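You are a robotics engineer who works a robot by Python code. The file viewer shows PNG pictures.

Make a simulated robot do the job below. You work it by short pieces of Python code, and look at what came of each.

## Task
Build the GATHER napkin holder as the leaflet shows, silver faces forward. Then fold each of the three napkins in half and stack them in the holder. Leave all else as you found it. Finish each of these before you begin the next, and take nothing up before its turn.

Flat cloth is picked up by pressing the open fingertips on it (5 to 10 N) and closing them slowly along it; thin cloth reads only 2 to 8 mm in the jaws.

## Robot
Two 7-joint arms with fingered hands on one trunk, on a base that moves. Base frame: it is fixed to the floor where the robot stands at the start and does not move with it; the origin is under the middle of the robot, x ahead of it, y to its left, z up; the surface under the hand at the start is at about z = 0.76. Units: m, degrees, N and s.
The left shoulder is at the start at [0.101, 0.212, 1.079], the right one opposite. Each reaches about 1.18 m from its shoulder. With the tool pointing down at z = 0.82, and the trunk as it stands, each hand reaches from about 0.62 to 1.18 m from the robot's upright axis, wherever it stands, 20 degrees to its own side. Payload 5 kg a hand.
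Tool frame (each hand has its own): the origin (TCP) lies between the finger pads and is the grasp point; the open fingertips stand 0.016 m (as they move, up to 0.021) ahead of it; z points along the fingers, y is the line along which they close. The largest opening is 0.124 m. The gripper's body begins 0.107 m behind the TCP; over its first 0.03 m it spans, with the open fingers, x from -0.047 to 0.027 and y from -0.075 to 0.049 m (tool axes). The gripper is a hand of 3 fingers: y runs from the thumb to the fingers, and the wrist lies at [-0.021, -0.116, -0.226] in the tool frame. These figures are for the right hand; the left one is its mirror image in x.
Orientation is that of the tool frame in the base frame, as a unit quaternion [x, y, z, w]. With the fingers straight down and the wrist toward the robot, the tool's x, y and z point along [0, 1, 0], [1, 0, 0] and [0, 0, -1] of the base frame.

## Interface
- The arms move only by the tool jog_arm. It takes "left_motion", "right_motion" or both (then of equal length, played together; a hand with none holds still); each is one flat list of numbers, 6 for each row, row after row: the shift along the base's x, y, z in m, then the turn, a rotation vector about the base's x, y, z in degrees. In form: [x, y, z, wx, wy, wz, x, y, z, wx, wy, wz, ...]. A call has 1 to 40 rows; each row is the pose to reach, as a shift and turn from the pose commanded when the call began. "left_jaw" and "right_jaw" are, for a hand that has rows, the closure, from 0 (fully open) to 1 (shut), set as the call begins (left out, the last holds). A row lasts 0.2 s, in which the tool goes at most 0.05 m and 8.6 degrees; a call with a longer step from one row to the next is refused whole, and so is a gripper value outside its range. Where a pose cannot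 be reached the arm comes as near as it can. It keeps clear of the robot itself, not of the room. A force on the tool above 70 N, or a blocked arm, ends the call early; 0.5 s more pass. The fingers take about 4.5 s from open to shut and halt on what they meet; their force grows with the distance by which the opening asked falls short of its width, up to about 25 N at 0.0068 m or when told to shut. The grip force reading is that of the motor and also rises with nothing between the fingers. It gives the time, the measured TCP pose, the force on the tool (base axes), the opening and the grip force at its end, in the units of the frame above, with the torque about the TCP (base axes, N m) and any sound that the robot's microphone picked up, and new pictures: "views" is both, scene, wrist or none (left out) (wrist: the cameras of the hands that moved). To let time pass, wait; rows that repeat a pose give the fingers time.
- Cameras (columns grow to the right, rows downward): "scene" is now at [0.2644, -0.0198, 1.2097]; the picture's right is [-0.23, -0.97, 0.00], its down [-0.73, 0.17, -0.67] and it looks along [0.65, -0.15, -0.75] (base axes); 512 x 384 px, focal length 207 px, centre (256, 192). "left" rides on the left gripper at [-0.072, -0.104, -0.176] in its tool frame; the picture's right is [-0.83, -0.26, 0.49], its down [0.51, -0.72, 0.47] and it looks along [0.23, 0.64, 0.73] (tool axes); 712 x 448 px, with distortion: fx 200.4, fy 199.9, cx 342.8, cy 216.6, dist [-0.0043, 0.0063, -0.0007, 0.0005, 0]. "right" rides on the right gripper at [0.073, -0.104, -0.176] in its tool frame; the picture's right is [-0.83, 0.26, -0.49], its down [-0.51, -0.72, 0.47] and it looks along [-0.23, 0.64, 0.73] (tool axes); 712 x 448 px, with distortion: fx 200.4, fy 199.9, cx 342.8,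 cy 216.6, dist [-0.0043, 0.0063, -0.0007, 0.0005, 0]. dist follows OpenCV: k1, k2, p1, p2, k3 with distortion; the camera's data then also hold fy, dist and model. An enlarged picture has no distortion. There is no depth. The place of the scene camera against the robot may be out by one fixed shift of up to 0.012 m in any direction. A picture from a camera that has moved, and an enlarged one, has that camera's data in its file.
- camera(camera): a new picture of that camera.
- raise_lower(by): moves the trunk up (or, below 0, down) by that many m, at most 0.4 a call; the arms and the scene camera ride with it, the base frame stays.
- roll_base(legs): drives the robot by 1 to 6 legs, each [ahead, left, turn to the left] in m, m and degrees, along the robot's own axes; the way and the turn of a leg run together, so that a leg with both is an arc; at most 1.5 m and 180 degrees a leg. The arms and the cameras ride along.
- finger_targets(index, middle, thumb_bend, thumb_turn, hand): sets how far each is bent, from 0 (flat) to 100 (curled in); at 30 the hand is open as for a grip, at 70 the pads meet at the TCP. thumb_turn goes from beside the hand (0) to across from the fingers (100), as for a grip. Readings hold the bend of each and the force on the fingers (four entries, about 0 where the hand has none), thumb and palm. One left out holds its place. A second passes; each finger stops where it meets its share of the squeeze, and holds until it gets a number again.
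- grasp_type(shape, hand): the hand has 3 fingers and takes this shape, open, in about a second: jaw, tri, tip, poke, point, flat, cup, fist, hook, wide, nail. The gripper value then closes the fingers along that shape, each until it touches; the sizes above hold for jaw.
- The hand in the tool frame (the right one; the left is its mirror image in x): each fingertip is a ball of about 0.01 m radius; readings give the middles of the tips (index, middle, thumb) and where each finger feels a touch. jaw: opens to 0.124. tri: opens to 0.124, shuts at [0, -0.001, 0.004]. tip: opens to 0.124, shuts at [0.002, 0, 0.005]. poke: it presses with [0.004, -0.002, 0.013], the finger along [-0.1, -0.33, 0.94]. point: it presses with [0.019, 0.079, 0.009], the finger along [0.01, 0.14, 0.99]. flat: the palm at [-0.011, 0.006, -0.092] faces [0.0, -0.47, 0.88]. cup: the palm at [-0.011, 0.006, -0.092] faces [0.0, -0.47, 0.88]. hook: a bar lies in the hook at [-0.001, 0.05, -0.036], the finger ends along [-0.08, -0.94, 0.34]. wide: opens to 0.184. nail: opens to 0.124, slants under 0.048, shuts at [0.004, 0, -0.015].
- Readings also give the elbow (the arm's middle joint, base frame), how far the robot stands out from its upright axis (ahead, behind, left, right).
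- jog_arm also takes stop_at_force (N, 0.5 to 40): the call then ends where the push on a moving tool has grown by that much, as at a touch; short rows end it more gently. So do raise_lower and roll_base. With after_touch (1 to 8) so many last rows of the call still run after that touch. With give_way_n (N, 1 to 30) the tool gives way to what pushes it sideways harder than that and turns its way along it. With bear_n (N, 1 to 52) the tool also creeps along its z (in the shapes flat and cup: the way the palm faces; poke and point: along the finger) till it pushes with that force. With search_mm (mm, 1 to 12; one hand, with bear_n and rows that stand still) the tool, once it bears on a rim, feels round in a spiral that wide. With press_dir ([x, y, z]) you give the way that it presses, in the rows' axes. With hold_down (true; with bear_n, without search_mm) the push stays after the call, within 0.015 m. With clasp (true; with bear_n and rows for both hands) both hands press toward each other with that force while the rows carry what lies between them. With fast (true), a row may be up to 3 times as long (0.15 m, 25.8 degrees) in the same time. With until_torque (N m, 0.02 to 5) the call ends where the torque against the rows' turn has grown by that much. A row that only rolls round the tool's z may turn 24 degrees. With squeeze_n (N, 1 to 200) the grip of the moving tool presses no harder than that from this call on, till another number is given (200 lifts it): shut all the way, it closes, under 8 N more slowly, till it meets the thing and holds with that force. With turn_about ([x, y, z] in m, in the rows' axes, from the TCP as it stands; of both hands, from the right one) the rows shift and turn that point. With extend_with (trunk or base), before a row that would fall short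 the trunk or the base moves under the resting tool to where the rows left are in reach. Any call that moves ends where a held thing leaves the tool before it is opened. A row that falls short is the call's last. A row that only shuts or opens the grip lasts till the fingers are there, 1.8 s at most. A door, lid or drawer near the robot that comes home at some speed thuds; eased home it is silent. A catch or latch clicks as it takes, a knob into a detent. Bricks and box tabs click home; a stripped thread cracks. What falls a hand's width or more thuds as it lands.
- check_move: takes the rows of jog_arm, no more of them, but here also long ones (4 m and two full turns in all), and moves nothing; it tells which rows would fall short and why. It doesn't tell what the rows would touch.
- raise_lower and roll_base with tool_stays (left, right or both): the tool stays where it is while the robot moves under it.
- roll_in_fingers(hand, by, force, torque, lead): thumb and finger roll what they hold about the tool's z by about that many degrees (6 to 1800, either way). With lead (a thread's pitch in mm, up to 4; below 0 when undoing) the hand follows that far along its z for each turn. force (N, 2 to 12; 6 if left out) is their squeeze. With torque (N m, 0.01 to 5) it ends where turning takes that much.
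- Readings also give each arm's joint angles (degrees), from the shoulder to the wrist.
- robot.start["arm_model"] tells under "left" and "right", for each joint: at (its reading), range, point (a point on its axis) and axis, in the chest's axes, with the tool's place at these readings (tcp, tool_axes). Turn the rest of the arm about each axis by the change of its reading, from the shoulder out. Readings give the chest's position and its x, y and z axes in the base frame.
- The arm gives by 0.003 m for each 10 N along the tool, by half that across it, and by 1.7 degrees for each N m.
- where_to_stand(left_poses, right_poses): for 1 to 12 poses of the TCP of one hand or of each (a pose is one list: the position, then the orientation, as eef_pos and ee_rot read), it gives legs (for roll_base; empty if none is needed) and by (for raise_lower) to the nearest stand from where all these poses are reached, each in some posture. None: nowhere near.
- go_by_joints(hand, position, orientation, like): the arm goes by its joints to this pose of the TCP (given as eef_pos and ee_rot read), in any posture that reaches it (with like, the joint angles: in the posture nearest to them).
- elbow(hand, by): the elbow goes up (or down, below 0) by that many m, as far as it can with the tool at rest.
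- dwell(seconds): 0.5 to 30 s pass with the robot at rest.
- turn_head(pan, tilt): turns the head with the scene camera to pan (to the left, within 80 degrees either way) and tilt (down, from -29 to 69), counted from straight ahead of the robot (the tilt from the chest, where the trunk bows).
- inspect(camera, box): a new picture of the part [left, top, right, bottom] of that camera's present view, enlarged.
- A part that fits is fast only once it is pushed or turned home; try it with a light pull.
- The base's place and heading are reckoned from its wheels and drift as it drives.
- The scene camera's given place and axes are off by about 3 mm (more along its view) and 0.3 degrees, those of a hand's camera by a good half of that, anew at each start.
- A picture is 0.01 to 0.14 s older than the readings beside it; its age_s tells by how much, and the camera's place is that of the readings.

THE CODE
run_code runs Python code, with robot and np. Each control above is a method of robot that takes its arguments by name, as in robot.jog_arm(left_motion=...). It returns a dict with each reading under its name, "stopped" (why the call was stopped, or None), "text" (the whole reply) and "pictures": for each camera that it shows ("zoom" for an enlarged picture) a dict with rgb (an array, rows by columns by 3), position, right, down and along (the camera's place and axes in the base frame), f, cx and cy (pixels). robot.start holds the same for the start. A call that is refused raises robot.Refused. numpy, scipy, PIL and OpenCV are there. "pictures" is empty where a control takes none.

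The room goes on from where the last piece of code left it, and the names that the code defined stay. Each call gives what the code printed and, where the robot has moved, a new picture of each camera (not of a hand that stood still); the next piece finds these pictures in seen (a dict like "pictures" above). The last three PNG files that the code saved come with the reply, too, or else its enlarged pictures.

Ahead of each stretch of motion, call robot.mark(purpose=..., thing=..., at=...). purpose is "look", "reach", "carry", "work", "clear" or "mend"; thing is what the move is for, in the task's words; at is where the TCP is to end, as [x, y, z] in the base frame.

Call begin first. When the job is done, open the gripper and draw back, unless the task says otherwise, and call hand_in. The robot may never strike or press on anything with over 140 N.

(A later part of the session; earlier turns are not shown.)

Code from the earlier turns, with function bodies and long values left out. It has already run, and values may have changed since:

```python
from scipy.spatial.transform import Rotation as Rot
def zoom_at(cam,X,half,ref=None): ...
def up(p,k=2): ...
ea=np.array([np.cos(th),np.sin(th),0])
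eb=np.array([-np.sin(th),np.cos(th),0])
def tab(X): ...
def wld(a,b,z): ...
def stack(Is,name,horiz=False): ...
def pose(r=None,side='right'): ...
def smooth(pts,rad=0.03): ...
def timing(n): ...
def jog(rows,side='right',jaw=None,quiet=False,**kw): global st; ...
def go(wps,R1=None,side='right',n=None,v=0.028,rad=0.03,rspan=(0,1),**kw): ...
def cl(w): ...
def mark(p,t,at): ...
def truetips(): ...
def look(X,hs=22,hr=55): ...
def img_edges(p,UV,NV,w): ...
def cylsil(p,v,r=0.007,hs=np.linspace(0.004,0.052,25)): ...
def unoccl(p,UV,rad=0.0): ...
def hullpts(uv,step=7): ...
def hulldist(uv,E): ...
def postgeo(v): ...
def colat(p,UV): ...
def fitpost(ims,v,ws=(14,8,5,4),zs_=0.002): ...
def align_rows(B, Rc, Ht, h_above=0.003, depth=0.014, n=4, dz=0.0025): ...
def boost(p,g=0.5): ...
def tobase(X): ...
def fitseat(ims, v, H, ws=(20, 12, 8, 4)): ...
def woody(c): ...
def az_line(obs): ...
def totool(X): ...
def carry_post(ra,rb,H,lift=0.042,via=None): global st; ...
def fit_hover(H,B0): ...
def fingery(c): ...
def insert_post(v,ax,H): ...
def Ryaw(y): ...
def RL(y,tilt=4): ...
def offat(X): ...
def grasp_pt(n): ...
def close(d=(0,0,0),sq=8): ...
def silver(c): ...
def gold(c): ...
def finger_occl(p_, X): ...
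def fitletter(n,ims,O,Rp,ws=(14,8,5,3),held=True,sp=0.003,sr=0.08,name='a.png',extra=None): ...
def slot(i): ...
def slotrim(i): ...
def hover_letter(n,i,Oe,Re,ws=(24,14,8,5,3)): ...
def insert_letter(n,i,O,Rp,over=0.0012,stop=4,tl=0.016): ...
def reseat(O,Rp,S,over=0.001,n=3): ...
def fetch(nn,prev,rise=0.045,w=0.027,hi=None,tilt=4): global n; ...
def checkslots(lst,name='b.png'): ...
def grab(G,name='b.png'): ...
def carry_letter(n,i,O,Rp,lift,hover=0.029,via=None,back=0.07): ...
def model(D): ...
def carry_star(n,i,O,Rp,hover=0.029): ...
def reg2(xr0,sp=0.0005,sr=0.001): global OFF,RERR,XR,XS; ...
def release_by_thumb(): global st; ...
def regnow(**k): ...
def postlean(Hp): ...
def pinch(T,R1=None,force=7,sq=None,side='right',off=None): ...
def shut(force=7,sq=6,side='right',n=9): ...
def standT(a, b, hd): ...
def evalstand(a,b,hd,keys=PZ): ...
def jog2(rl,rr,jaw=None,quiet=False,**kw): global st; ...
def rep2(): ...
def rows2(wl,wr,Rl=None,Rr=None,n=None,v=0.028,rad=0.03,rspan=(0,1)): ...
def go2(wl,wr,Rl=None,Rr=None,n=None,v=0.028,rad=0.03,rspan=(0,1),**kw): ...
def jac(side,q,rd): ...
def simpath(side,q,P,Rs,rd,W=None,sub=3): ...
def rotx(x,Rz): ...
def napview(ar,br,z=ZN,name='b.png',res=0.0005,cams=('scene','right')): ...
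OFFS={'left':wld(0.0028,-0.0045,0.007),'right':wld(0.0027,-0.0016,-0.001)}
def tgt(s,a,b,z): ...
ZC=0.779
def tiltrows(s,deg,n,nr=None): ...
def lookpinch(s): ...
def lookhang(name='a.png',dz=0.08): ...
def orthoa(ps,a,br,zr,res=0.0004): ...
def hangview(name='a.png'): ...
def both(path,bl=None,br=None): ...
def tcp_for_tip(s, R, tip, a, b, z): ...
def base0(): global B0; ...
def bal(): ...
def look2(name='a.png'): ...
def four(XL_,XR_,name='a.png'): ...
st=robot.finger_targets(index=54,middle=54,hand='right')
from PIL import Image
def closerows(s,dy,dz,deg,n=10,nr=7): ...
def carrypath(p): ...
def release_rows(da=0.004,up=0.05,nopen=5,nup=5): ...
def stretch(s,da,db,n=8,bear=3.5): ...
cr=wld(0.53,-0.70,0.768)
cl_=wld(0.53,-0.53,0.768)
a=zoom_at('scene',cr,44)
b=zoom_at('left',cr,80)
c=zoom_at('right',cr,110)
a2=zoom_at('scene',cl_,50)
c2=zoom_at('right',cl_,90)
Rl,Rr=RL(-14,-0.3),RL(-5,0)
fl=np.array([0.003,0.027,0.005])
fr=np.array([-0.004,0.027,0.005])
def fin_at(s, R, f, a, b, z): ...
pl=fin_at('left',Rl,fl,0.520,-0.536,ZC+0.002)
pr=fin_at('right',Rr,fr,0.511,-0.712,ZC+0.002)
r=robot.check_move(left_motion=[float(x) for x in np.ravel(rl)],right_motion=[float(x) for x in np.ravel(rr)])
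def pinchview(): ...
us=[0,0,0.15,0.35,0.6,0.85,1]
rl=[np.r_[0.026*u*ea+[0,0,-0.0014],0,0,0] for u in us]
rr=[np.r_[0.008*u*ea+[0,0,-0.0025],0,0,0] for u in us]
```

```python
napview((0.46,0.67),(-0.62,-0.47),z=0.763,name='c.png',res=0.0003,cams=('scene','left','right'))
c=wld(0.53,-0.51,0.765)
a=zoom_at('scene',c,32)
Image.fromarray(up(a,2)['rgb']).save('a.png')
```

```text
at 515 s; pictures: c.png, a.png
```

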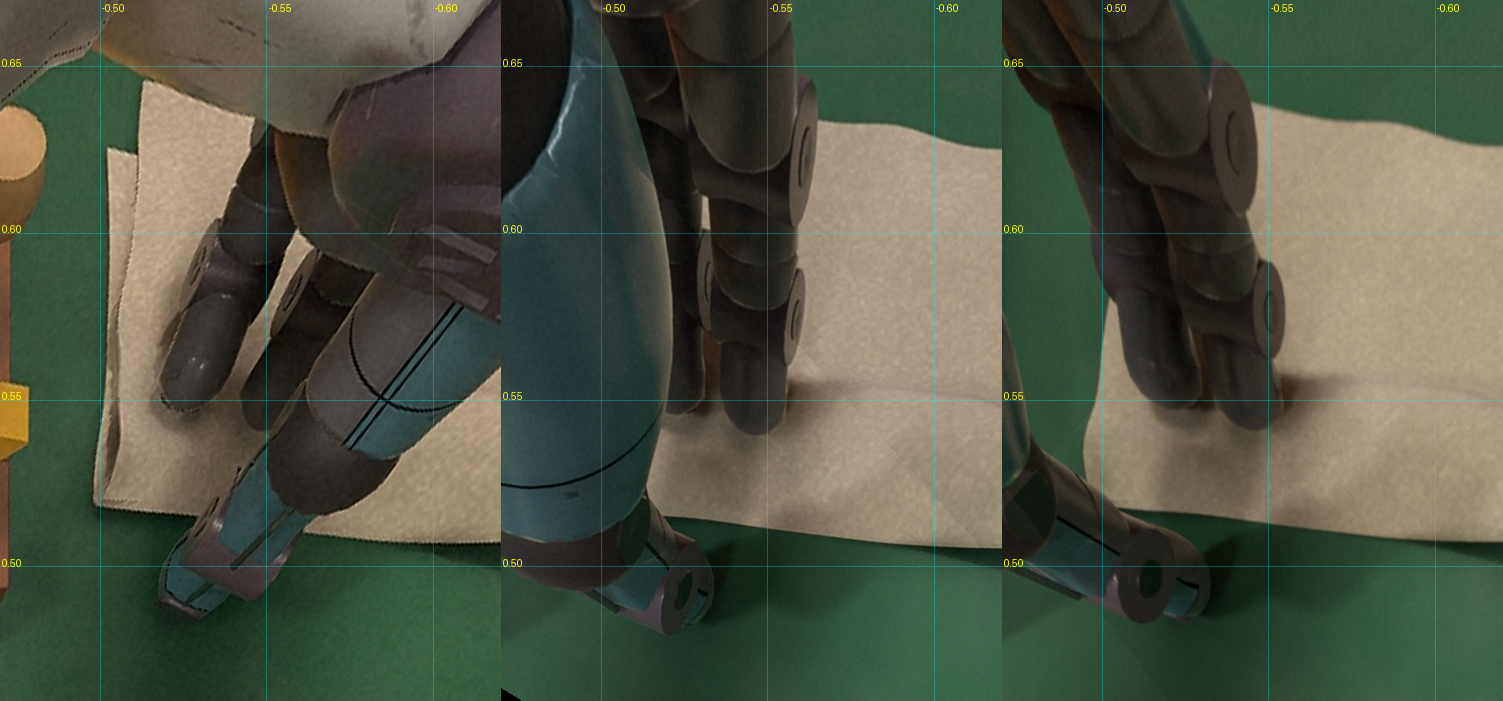

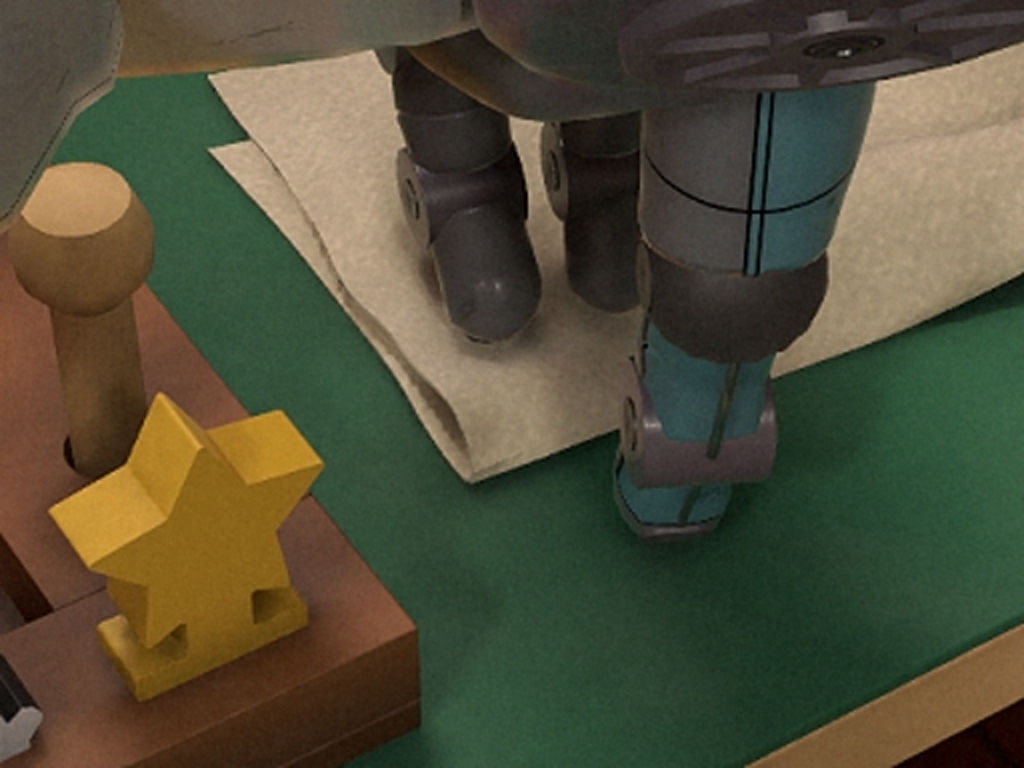

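```python
mark('work','cream napkin',pose(st,'left')[0]+0.013*ea)
rl=closerows('left',0.013,-0.0005,0.0,nr=6); rr=closerows('right',0.014,-0.0012,0.1,nr=6)
jog2(rl,rr,jaw=(1.0,1.0),squeeze_n=10)
bal(); pinchview()
```

```text
t 517.6 stop None base [-0.0296, -0.1989, -2.8] chest [-0.005  -0.208   1.0891]
  l [ 0.5292 -0.531   0.7735] yaw -13.7 fingersdown 0.16 roll 0.0 F [0.6 0.4 3.7] Tx 0.01 w 0.0 g 9.8 el [ 0.55 -0.06  1.02] [119, 18, -92, 110, 46, -94, 98]
  r [ 0.5031 -0.7051  0.7799] yaw -4.9 fingersdown -0.28 roll 0.4 F [-0.3  0.6  2.7] Tx 0.0 w 0.0 g 10.0 el [-0.03 -0.88  0.98] [96, 68, -63, 117, 59, -62, 36]
   left Fz 2.7 cop y mm -5 [[-0.0096, 0.0054, 0.0051], [0.0159, 0.003, 0.0056], [-0.0001, -0.0084, 0.0038]] [0.1, 0.0, 0.0, 0.0, 0.0, 0.0] [1.08, 0.76, 3.95]
   right Fz 2.5 cop y mm 0 [[0.0086, 0.0086, 0.0065], [-0.0152, 0.005, 0.0045], [-0.0002, -0.0112, 0.004]] [0.0, 0.1, 0.0, 0.1, 0.3, 0.0] [-0.46, 0.83, 3.09]
at 518 s; pictures: scene, right, left, a.png, b.png
```

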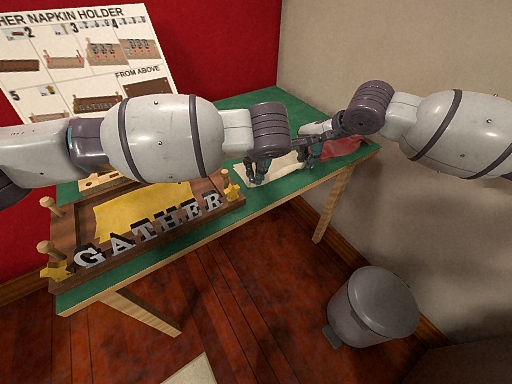

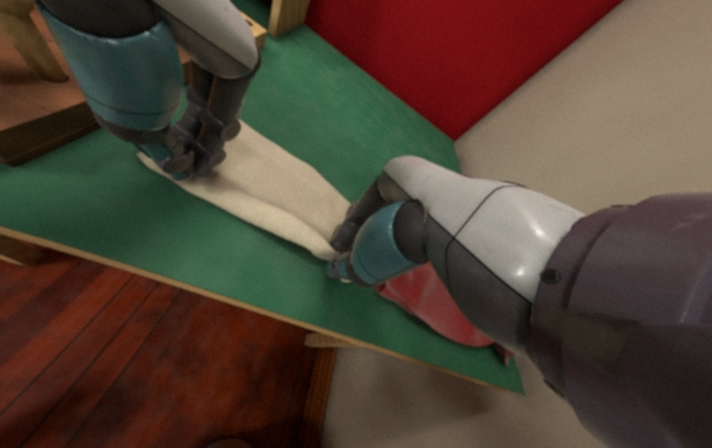

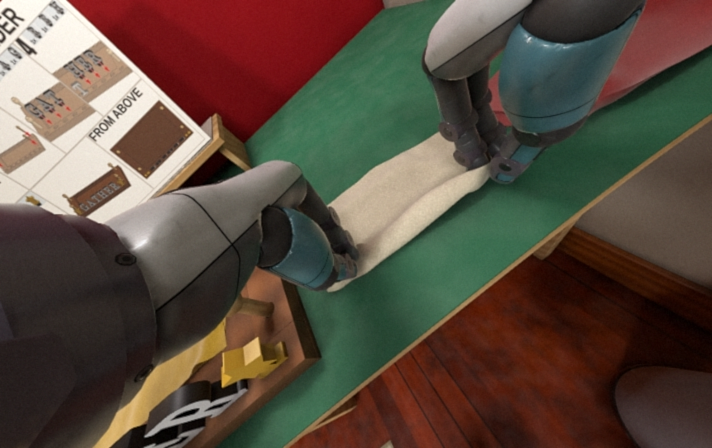

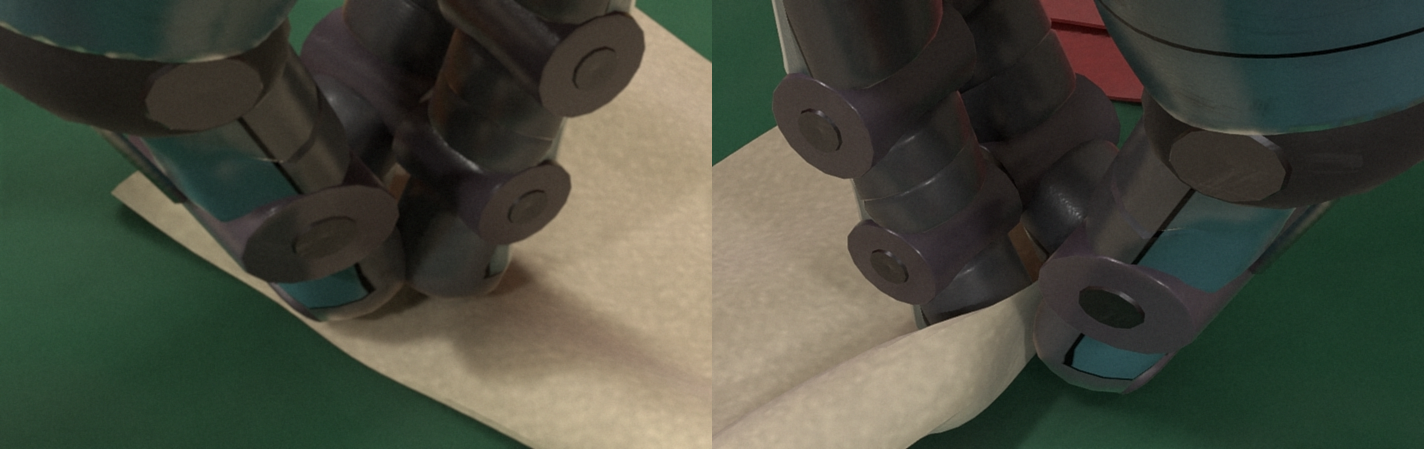

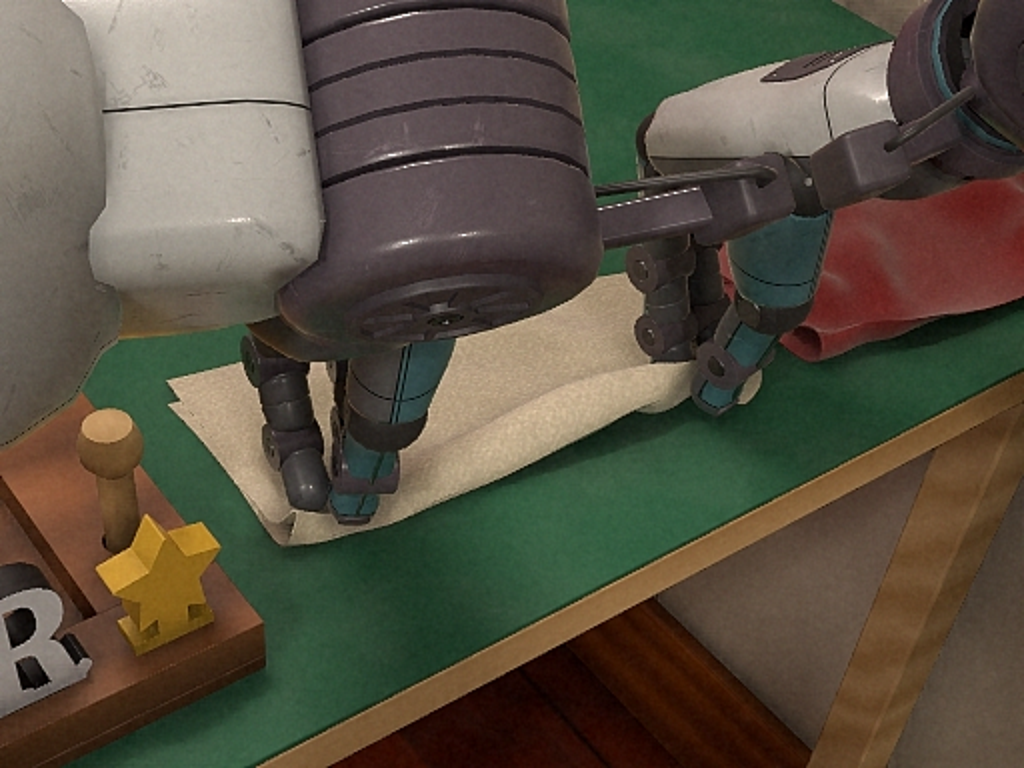

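```python
mark('mend','cream napkin',pose(st,'left')[0]+[0,0,0.035])
us=(1-np.cos(np.pi*np.arange(1,4)/3))/2
jog2([np.r_[0,0,0.016*u,0,0,0] for u in us],[np.r_[0.004*u*ea+[0,0,0.014*u],0,0,0] for u in us],quiet=True)
us=(1-np.cos(np.pi*np.arange(1,8)/7))/2
jog2([np.r_[-0.004*u*ea+[0,0,0.022*u],0,0,0] for u in us],[np.r_[0.018*u*ea+[0,0,0.032*u],0,0,0] for u in us],jaw=(cl(0.04),None))
pinchview()
napview((0.46,0.67),(-0.66,-0.47),z=0.763,name='c.png',res=0.0003,cams=('scene','left','right'))
```

```text
t 520.6 stop None base [-0.0295, -0.1989, -2.8] chest [-0.0047 -0.2085  1.0895]
  l [ 0.5254 -0.5311  0.8096] yaw -13.7 fingersdown 0.32 roll 0.0 F [-0.1  0.8  0.1] Tx -0.04 w 0.0398 g 0.1 el [ 0.56 -0.06  1.04] [122, 18, -90, 111, 48, -96, 97]
  r [ 0.5259 -0.7051  0.825 ] yaw -4.9 fingersdown -0.07 roll -0.1 F [0.  0.1 0. ] Tx 0.02 w 0.0 g 9.9 el [ 0.   -0.88  0.99] [100, 65, -61, 115, 62, -67, 34]
at 521 s; pictures: scene, right, left, a.png, b.png, c.png
```

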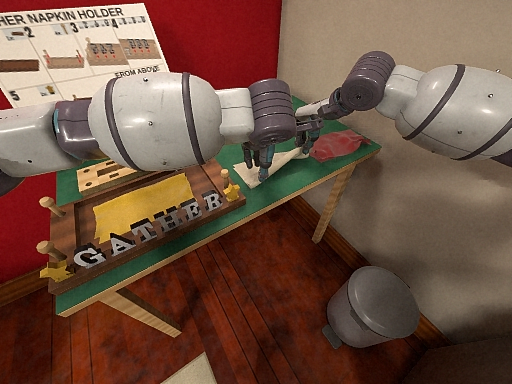

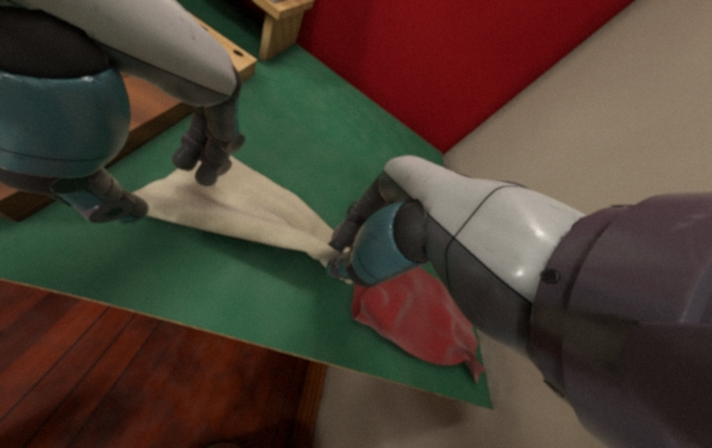

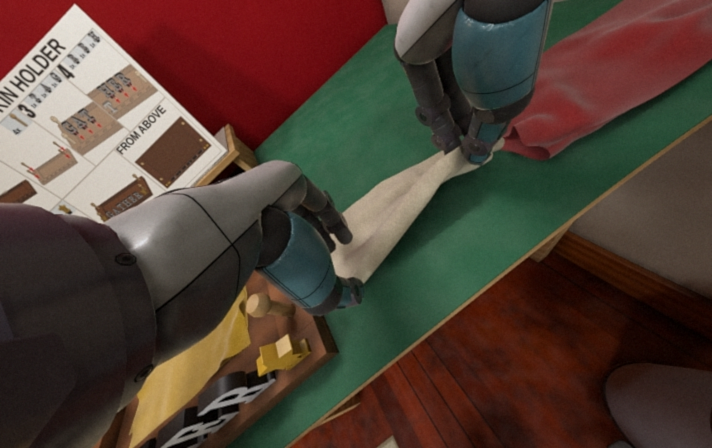

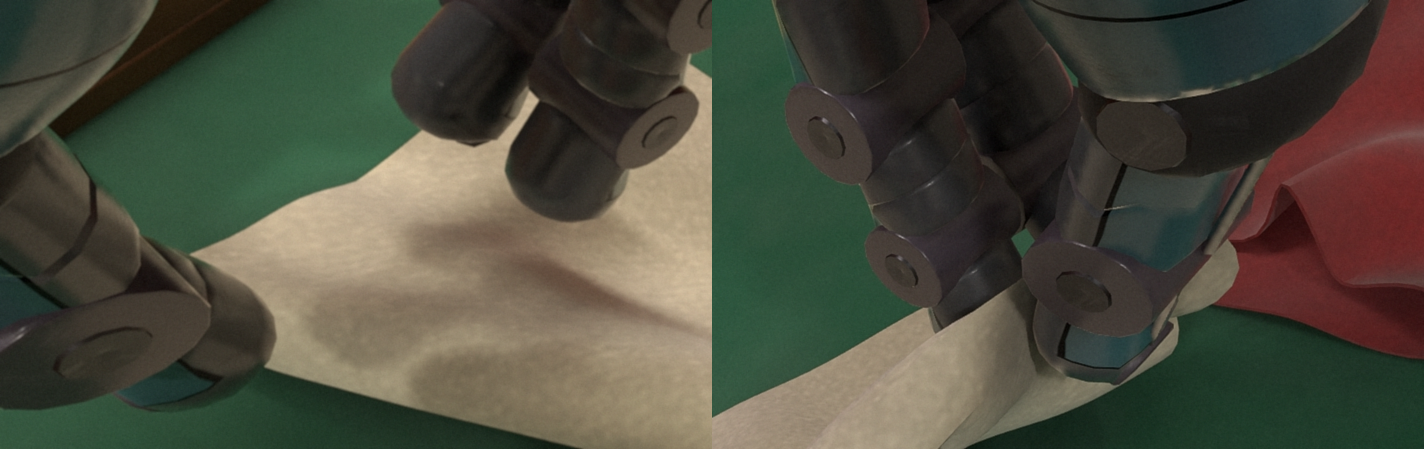

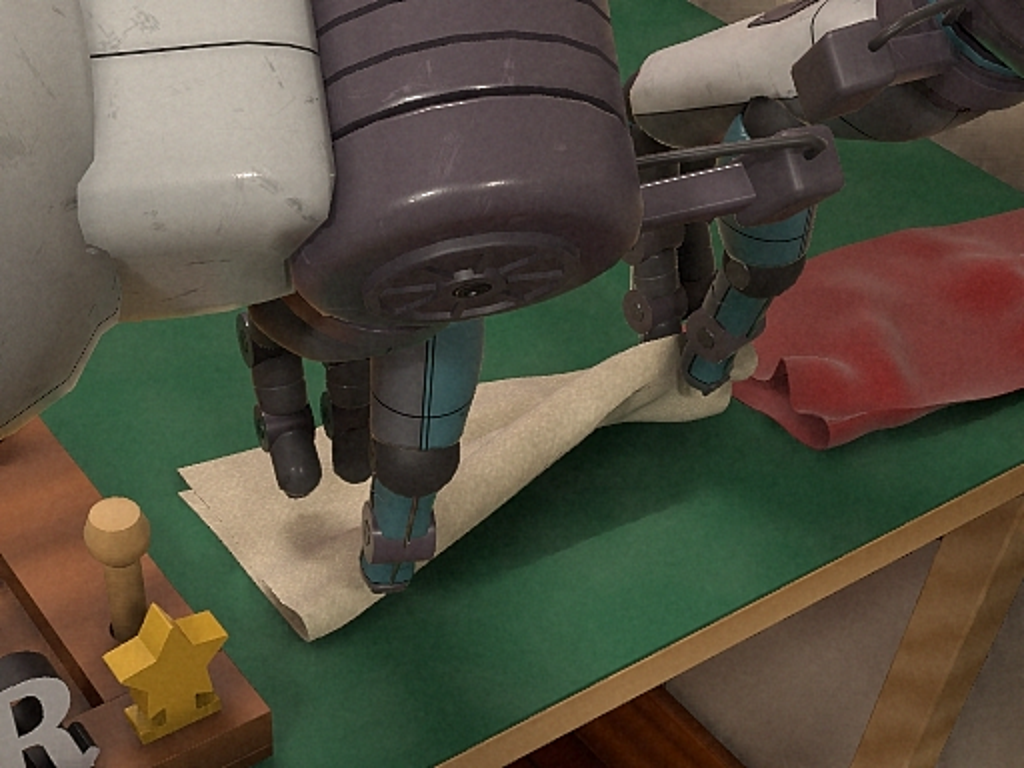

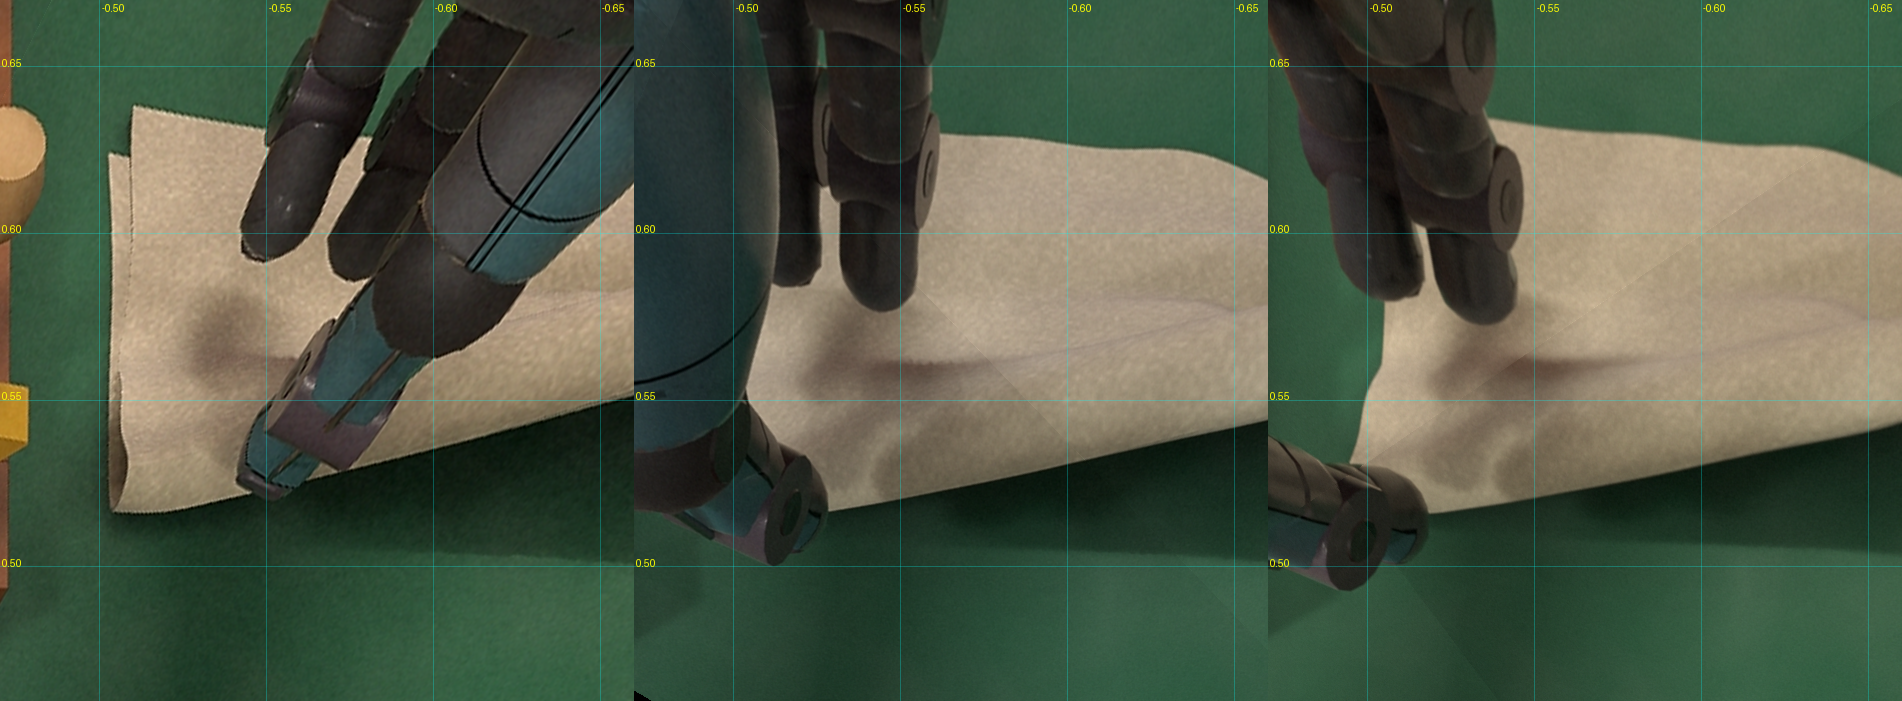

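```python
Rl=RL(-12,-0.2)
fl=np.array([0.003,0.030,0.005])
pl=fin_at('left',Rl,fl,0.549,-0.551,ZC+0.002); pr=pose(st,'right')[0]+0.008*eb+0.002*ea+[0,0,0.03]
mark('mend','cream napkin',pl)
rl,rr=rows2([pl+[0,0,0.028],pl],[pr],Rl,None,n=7,rad=0.015,rspan=(0,0.6))
rr=np.array(rr); rr=np.array([rr[-1]*min(1,(i+1)/4) for i in range(len(rr))])
r=robot.check_move(left_motion=[float(x) for x in np.ravel(rl)],right_motion=[float(x) for x in np.ravel(rr)]); print(len(rl),r['text'][:100])
assert r['text'].startswith('every')
jog2(rl,rr); base0(); pinchview()
```

```text
7 every row is in reach
left fingertips at the last pose, as now bent (base frame): [[0.68, -0.38, 0.7
t 522.4 stop None base [-0.0296, -0.1989, -2.8] chest [-0.0047 -0.2084  1.0895]
  l [ 0.5156 -0.5437  0.7744] yaw -12.5 fingersdown 0.33 roll -0.2 F [0.4 0.5 0.3] Tx 0.03 w 0.0398 g 0.1 el [ 0.55 -0.08  1.02] [119, 16, -92, 110, 46, -95, 100]
  r [ 0.5278 -0.6972  0.8544] yaw -4.9 fingersdown -0.16 roll -0.0 F [ 0.   0.1 -0.1] Tx 0.01 w 0.0 g 9.8 el [ 0.01 -0.88  1.  ] [103, 64, -61, 115, 63, -70, 35]
at 522 s; pictures: scene, right, left, a.png, b.png
```

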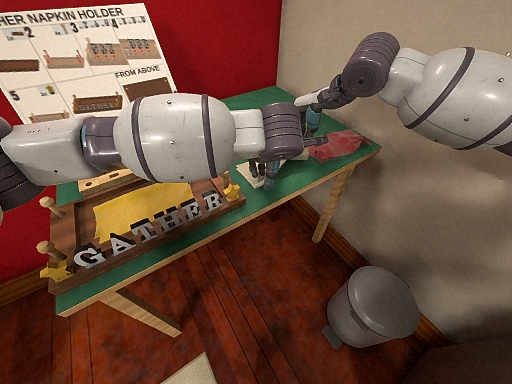

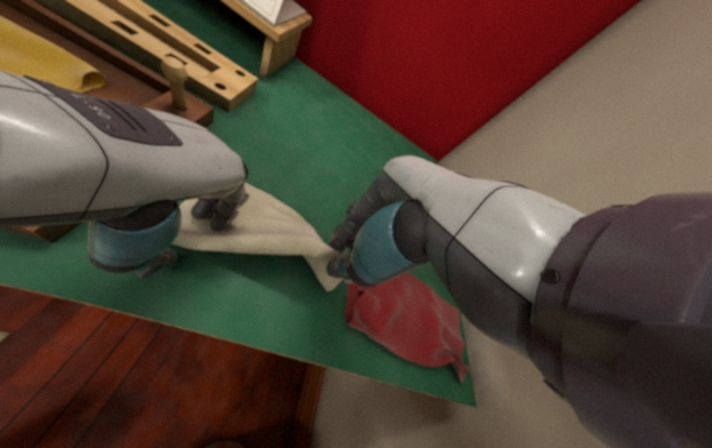

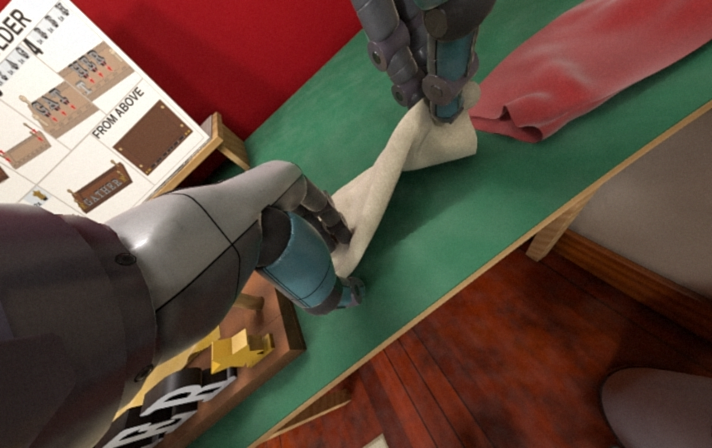

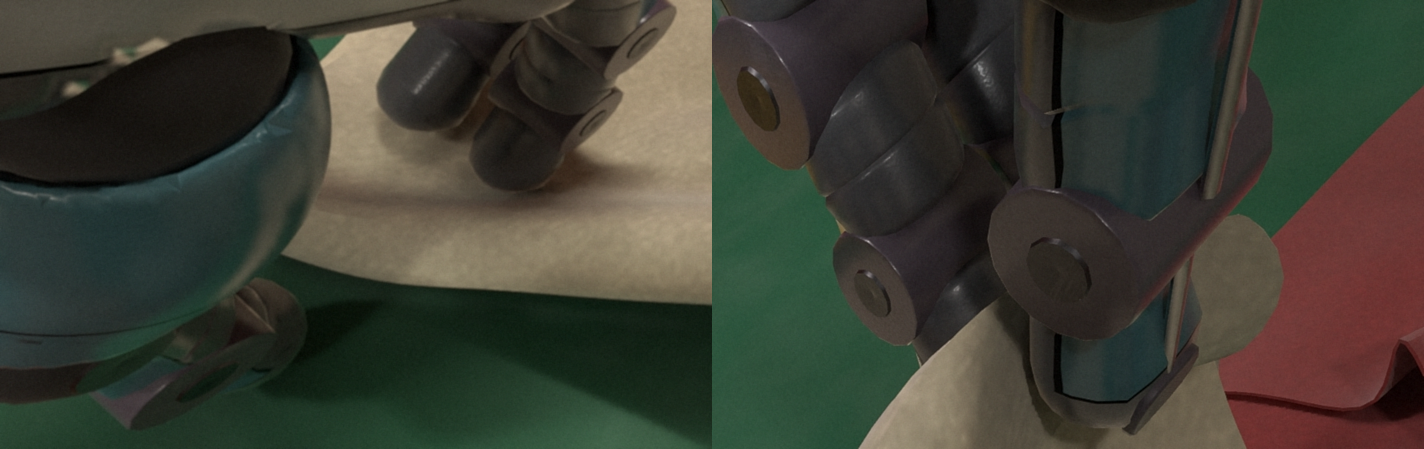

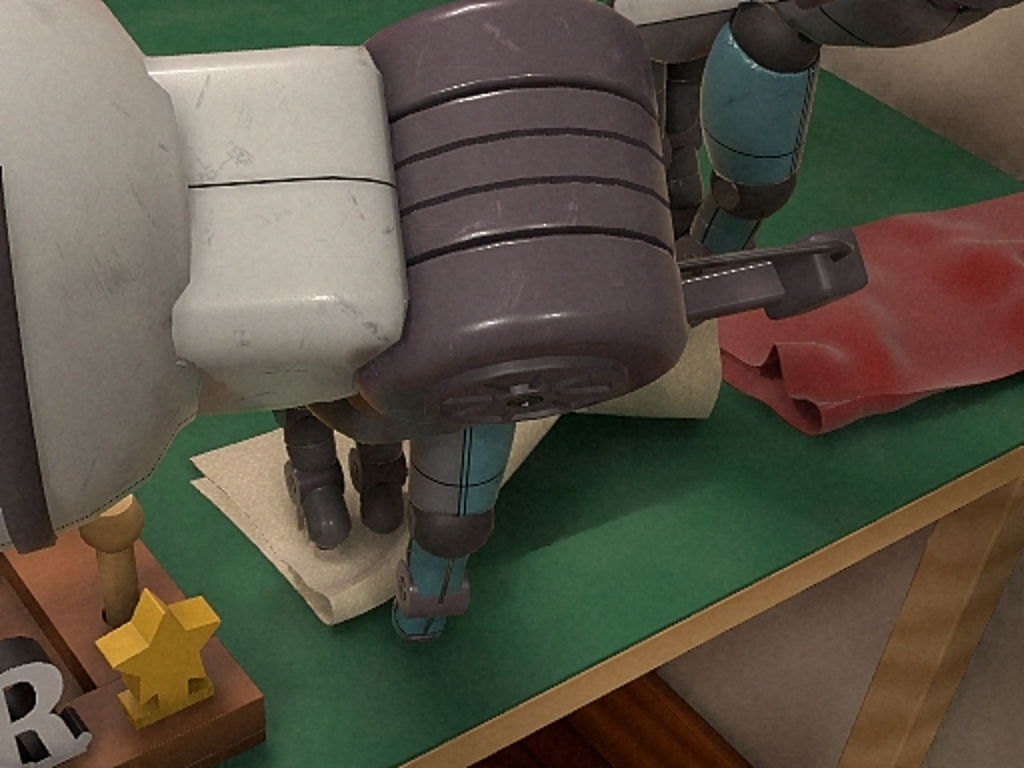

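```python
mark('mend','cream napkin',pose(st,'left')[0]+0.015*ea)
rl=closerows('left',0.015,-0.0012,-0.1,n=11,nr=7)
jog(rl,'left',jaw=1.0,squeeze_n=10)
bal(); pinchview()
```

```text
t 524.8 stop None | tcp [ 0.5304 -0.546   0.7742] rot [ -0.1   0.2 -12.2] | F [-0.5  1.4  3.3] w 0.0 g 9.8 [0.0, 0.0, 0.0, 0.0, 0.0, 0.0]
    left joints allow a turn about the tool's z of [210.0, -30.0]
   left Fz 3.0 cop y mm 0 [[-0.0086, 0.0019, 0.0032], [0.0161, 0.0056, 0.0036], [0.0015, -0.016, 0.0048]] [0.0, 0.0, 0.0, 0.0, 0.0, 0.0] [-0.93, 0.47, 3.18]
   right Fz -0.2 cop y mm -32 [[0.0086, 0.0086, 0.0065], [-0.0152, 0.005, 0.0045], [-0.0003, -0.01, 0.0049]] [0.0, 0.0, 0.0, 0.1, 0.1, 0.1] [-0.09, 0.28, -0.29]
at 525 s; pictures: scene, left, a.png, b.png
```

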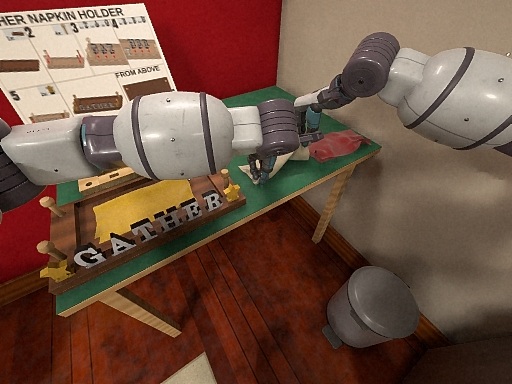

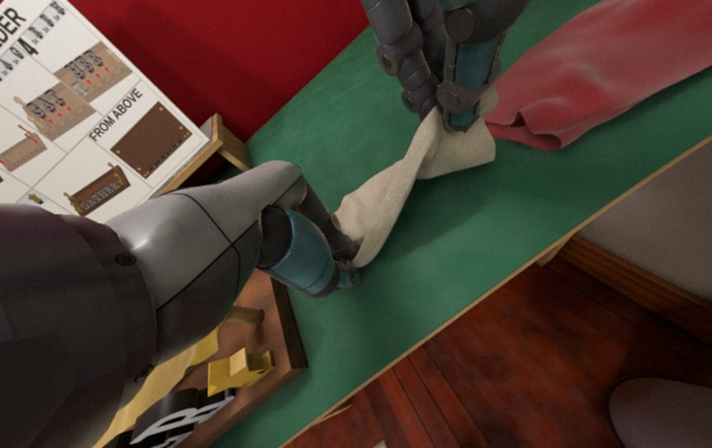

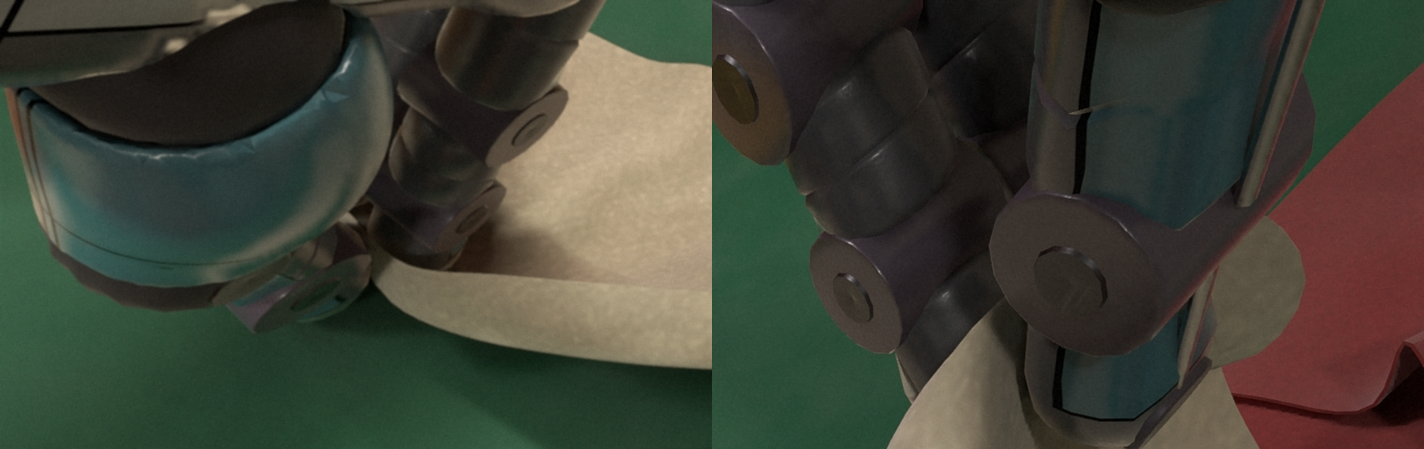

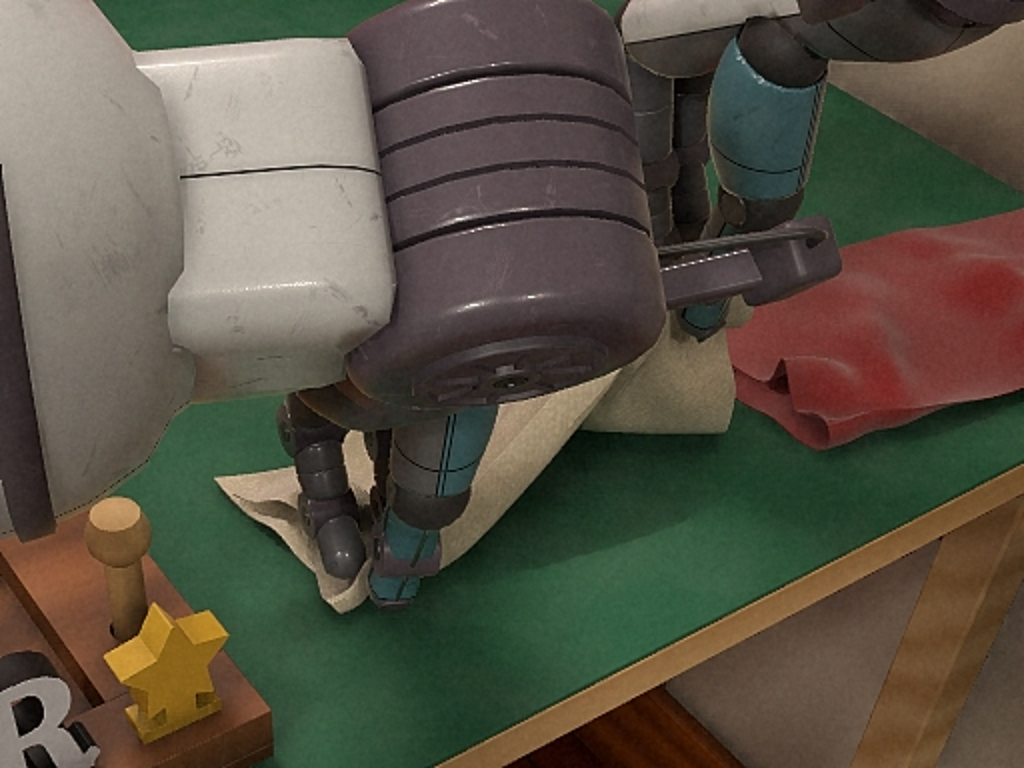

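```python
BL,BR=-0.540,-0.708
wl=[tgt('left',0.535,-0.549,0.81),tgt('left',0.545,-0.541,0.87),tgt('left',0.555,BL,0.935)]
wr=[tgt('right',0.535,-0.702,0.865),tgt('right',0.545,-0.707,0.895),tgt('right',0.555,BR,0.935)]
mark('carry','cream napkin',wl[-1])
go2(wl,wr,RL(-11,0),RL(0,0),n=10)
_=hangview()
```

```text
t 527.4 stop None base [-0.0296, -0.1988, -2.8] chest [-0.0046 -0.2082  1.0901]
  l [ 0.5527 -0.5361  0.9268] yaw -11.1 fingersdown 0.18 roll -0.3 F [0.1 0.6 0.3] Tx 0.0 w 0.0 g 9.7 el [ 0.56 -0.07  1.1 ] [128, 17, -83, 107, 57, -100, 93]
  r [ 0.5522 -0.7064  0.9362] yaw -0.2 fingersdown 0.07 roll 0.1 F [-0.2 -0.3  0.1] Tx 0.0 w 0.0 g 10.4 el [ 0.04 -0.88  1.02] [109, 61, -58, 109, 72, -76, 25]
[ 0.5555 -0.5406  0.9338] [ 0.5549 -0.708   0.9352]
at 528 s; pictures: scene, right, left, a.png
```

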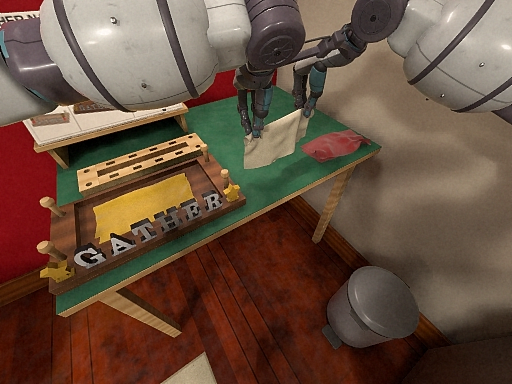

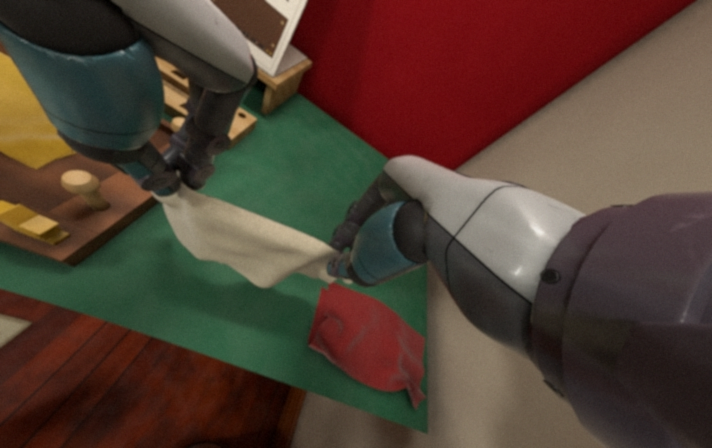

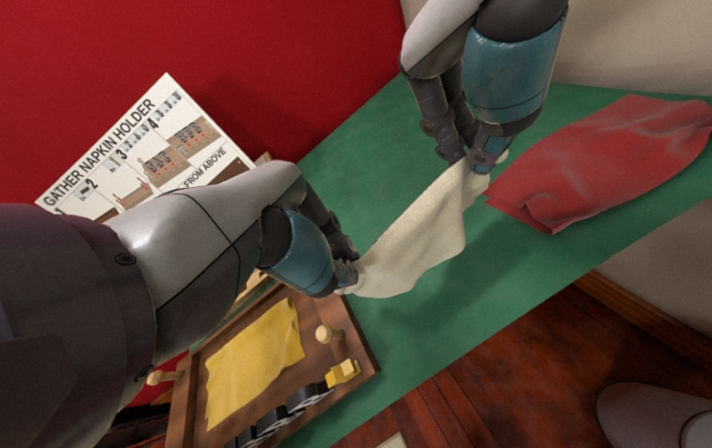

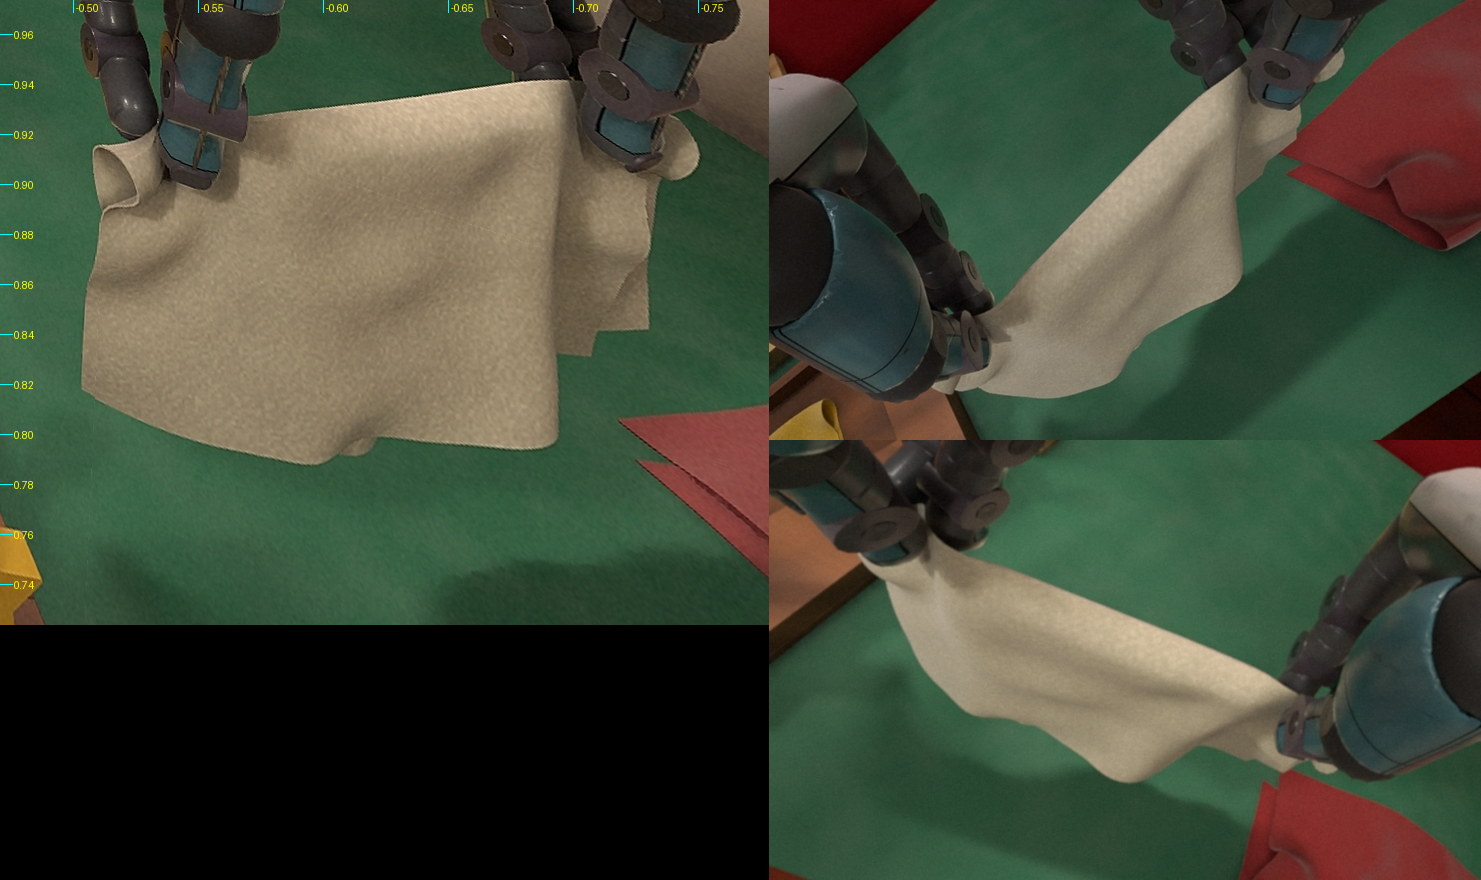

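```python
TL,TR=-0.150,-0.321
def Rr_(yaw,roll,tilt=0): return Rot.from_rotvec(np.radians(roll)*ea)*RL(yaw,tilt)
Rl,Rr=Rr_(-28,7),Rr_(16,-10)
print('left top leans to b',tab(-Rl.as_matrix()[:,2])[1].round(2),'right',tab(-Rr.as_matrix()[:,2])[1].round(2))
wl,wr=carrypath([(0.56,0.02,1.0),(0.56,0.80,1.005),(0.555,1,0.99),(0.55,1,0.925)])
mark('carry','cream napkin',wl[-1])
rl,rr=rows2(wl,wr,Rl,Rr,v=0.026,rad=0.04,rspan=(0.3,0.95))
r=robot.check_move(left_motion=[float(x) for x in np.ravel(rl)],right_motion=[float(x) for x in np.ravel(rr)]); print(len(rl),r['text'][:600])
```

```text
left top leans to b -0.12 right 0.17
19 every row is in reach
left fingertips at the last pose, as now bent (base frame): [[0.565, 0.008, 0.913], [0.572, 0.03, 0.915], [0.551, 0.02, 0.914]]
right fingertips at the last pose, as now bent (base frame): [[0.618, -0.14, 0.918], [0.628, -0.162, 0.923], [0.607, -0.157, 0.922]]
at 528 s; pictures: scene
```

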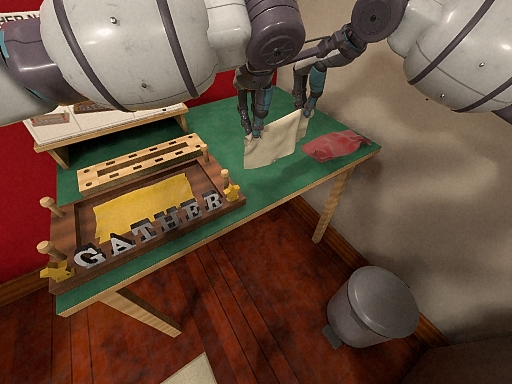

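```python
TL,TR=-0.148,-0.318
wl,wr=carrypath([(0.56,0.02,1.0),(0.56,0.80,1.005),(0.555,1,0.99),(0.55,1,0.925)])
mark('carry','cream napkin',wl[-1])
rl,rr=rows2(wl,wr,Rl,Rr,v=0.024,rad=0.04,rspan=(0.3,0.95))
r=robot.check_move(left_motion=[float(x) for x in np.ravel(rl)],right_motion=[float(x) for x in np.ravel(rr)]); assert r['text'].startswith('every')
jog2(rl,rr)
_=hangview()
```

```text
t 532.4 stop None base [-0.0296, -0.1988, -2.8] chest [-0.0047 -0.208   1.0895]
  l [ 0.5469 -0.1433  0.9183] yaw -27.7 fingersdown 3.07 roll 6.4 F [ 0.1 -0.8  0.3] Tx -0.03 w 0.0 g 9.6 el [0.41 0.34 1.08] [126, 71, -78, 139, 67, -86, 58]
  r [ 0.5468 -0.316   0.9259] yaw 15.8 fingersdown 2.77 roll -9.2 F [-0.1  1.1  0.2] Tx 0.03 w 0.0 g 9.9 el [ 0.3  -0.73  1.03] [119, 26, -72, 121, 59, -94, 50]
[ 0.5497 -0.1478  0.9253] [ 0.5495 -0.3176  0.9249]
at 532 s; pictures: scene, right, left, a.png
```

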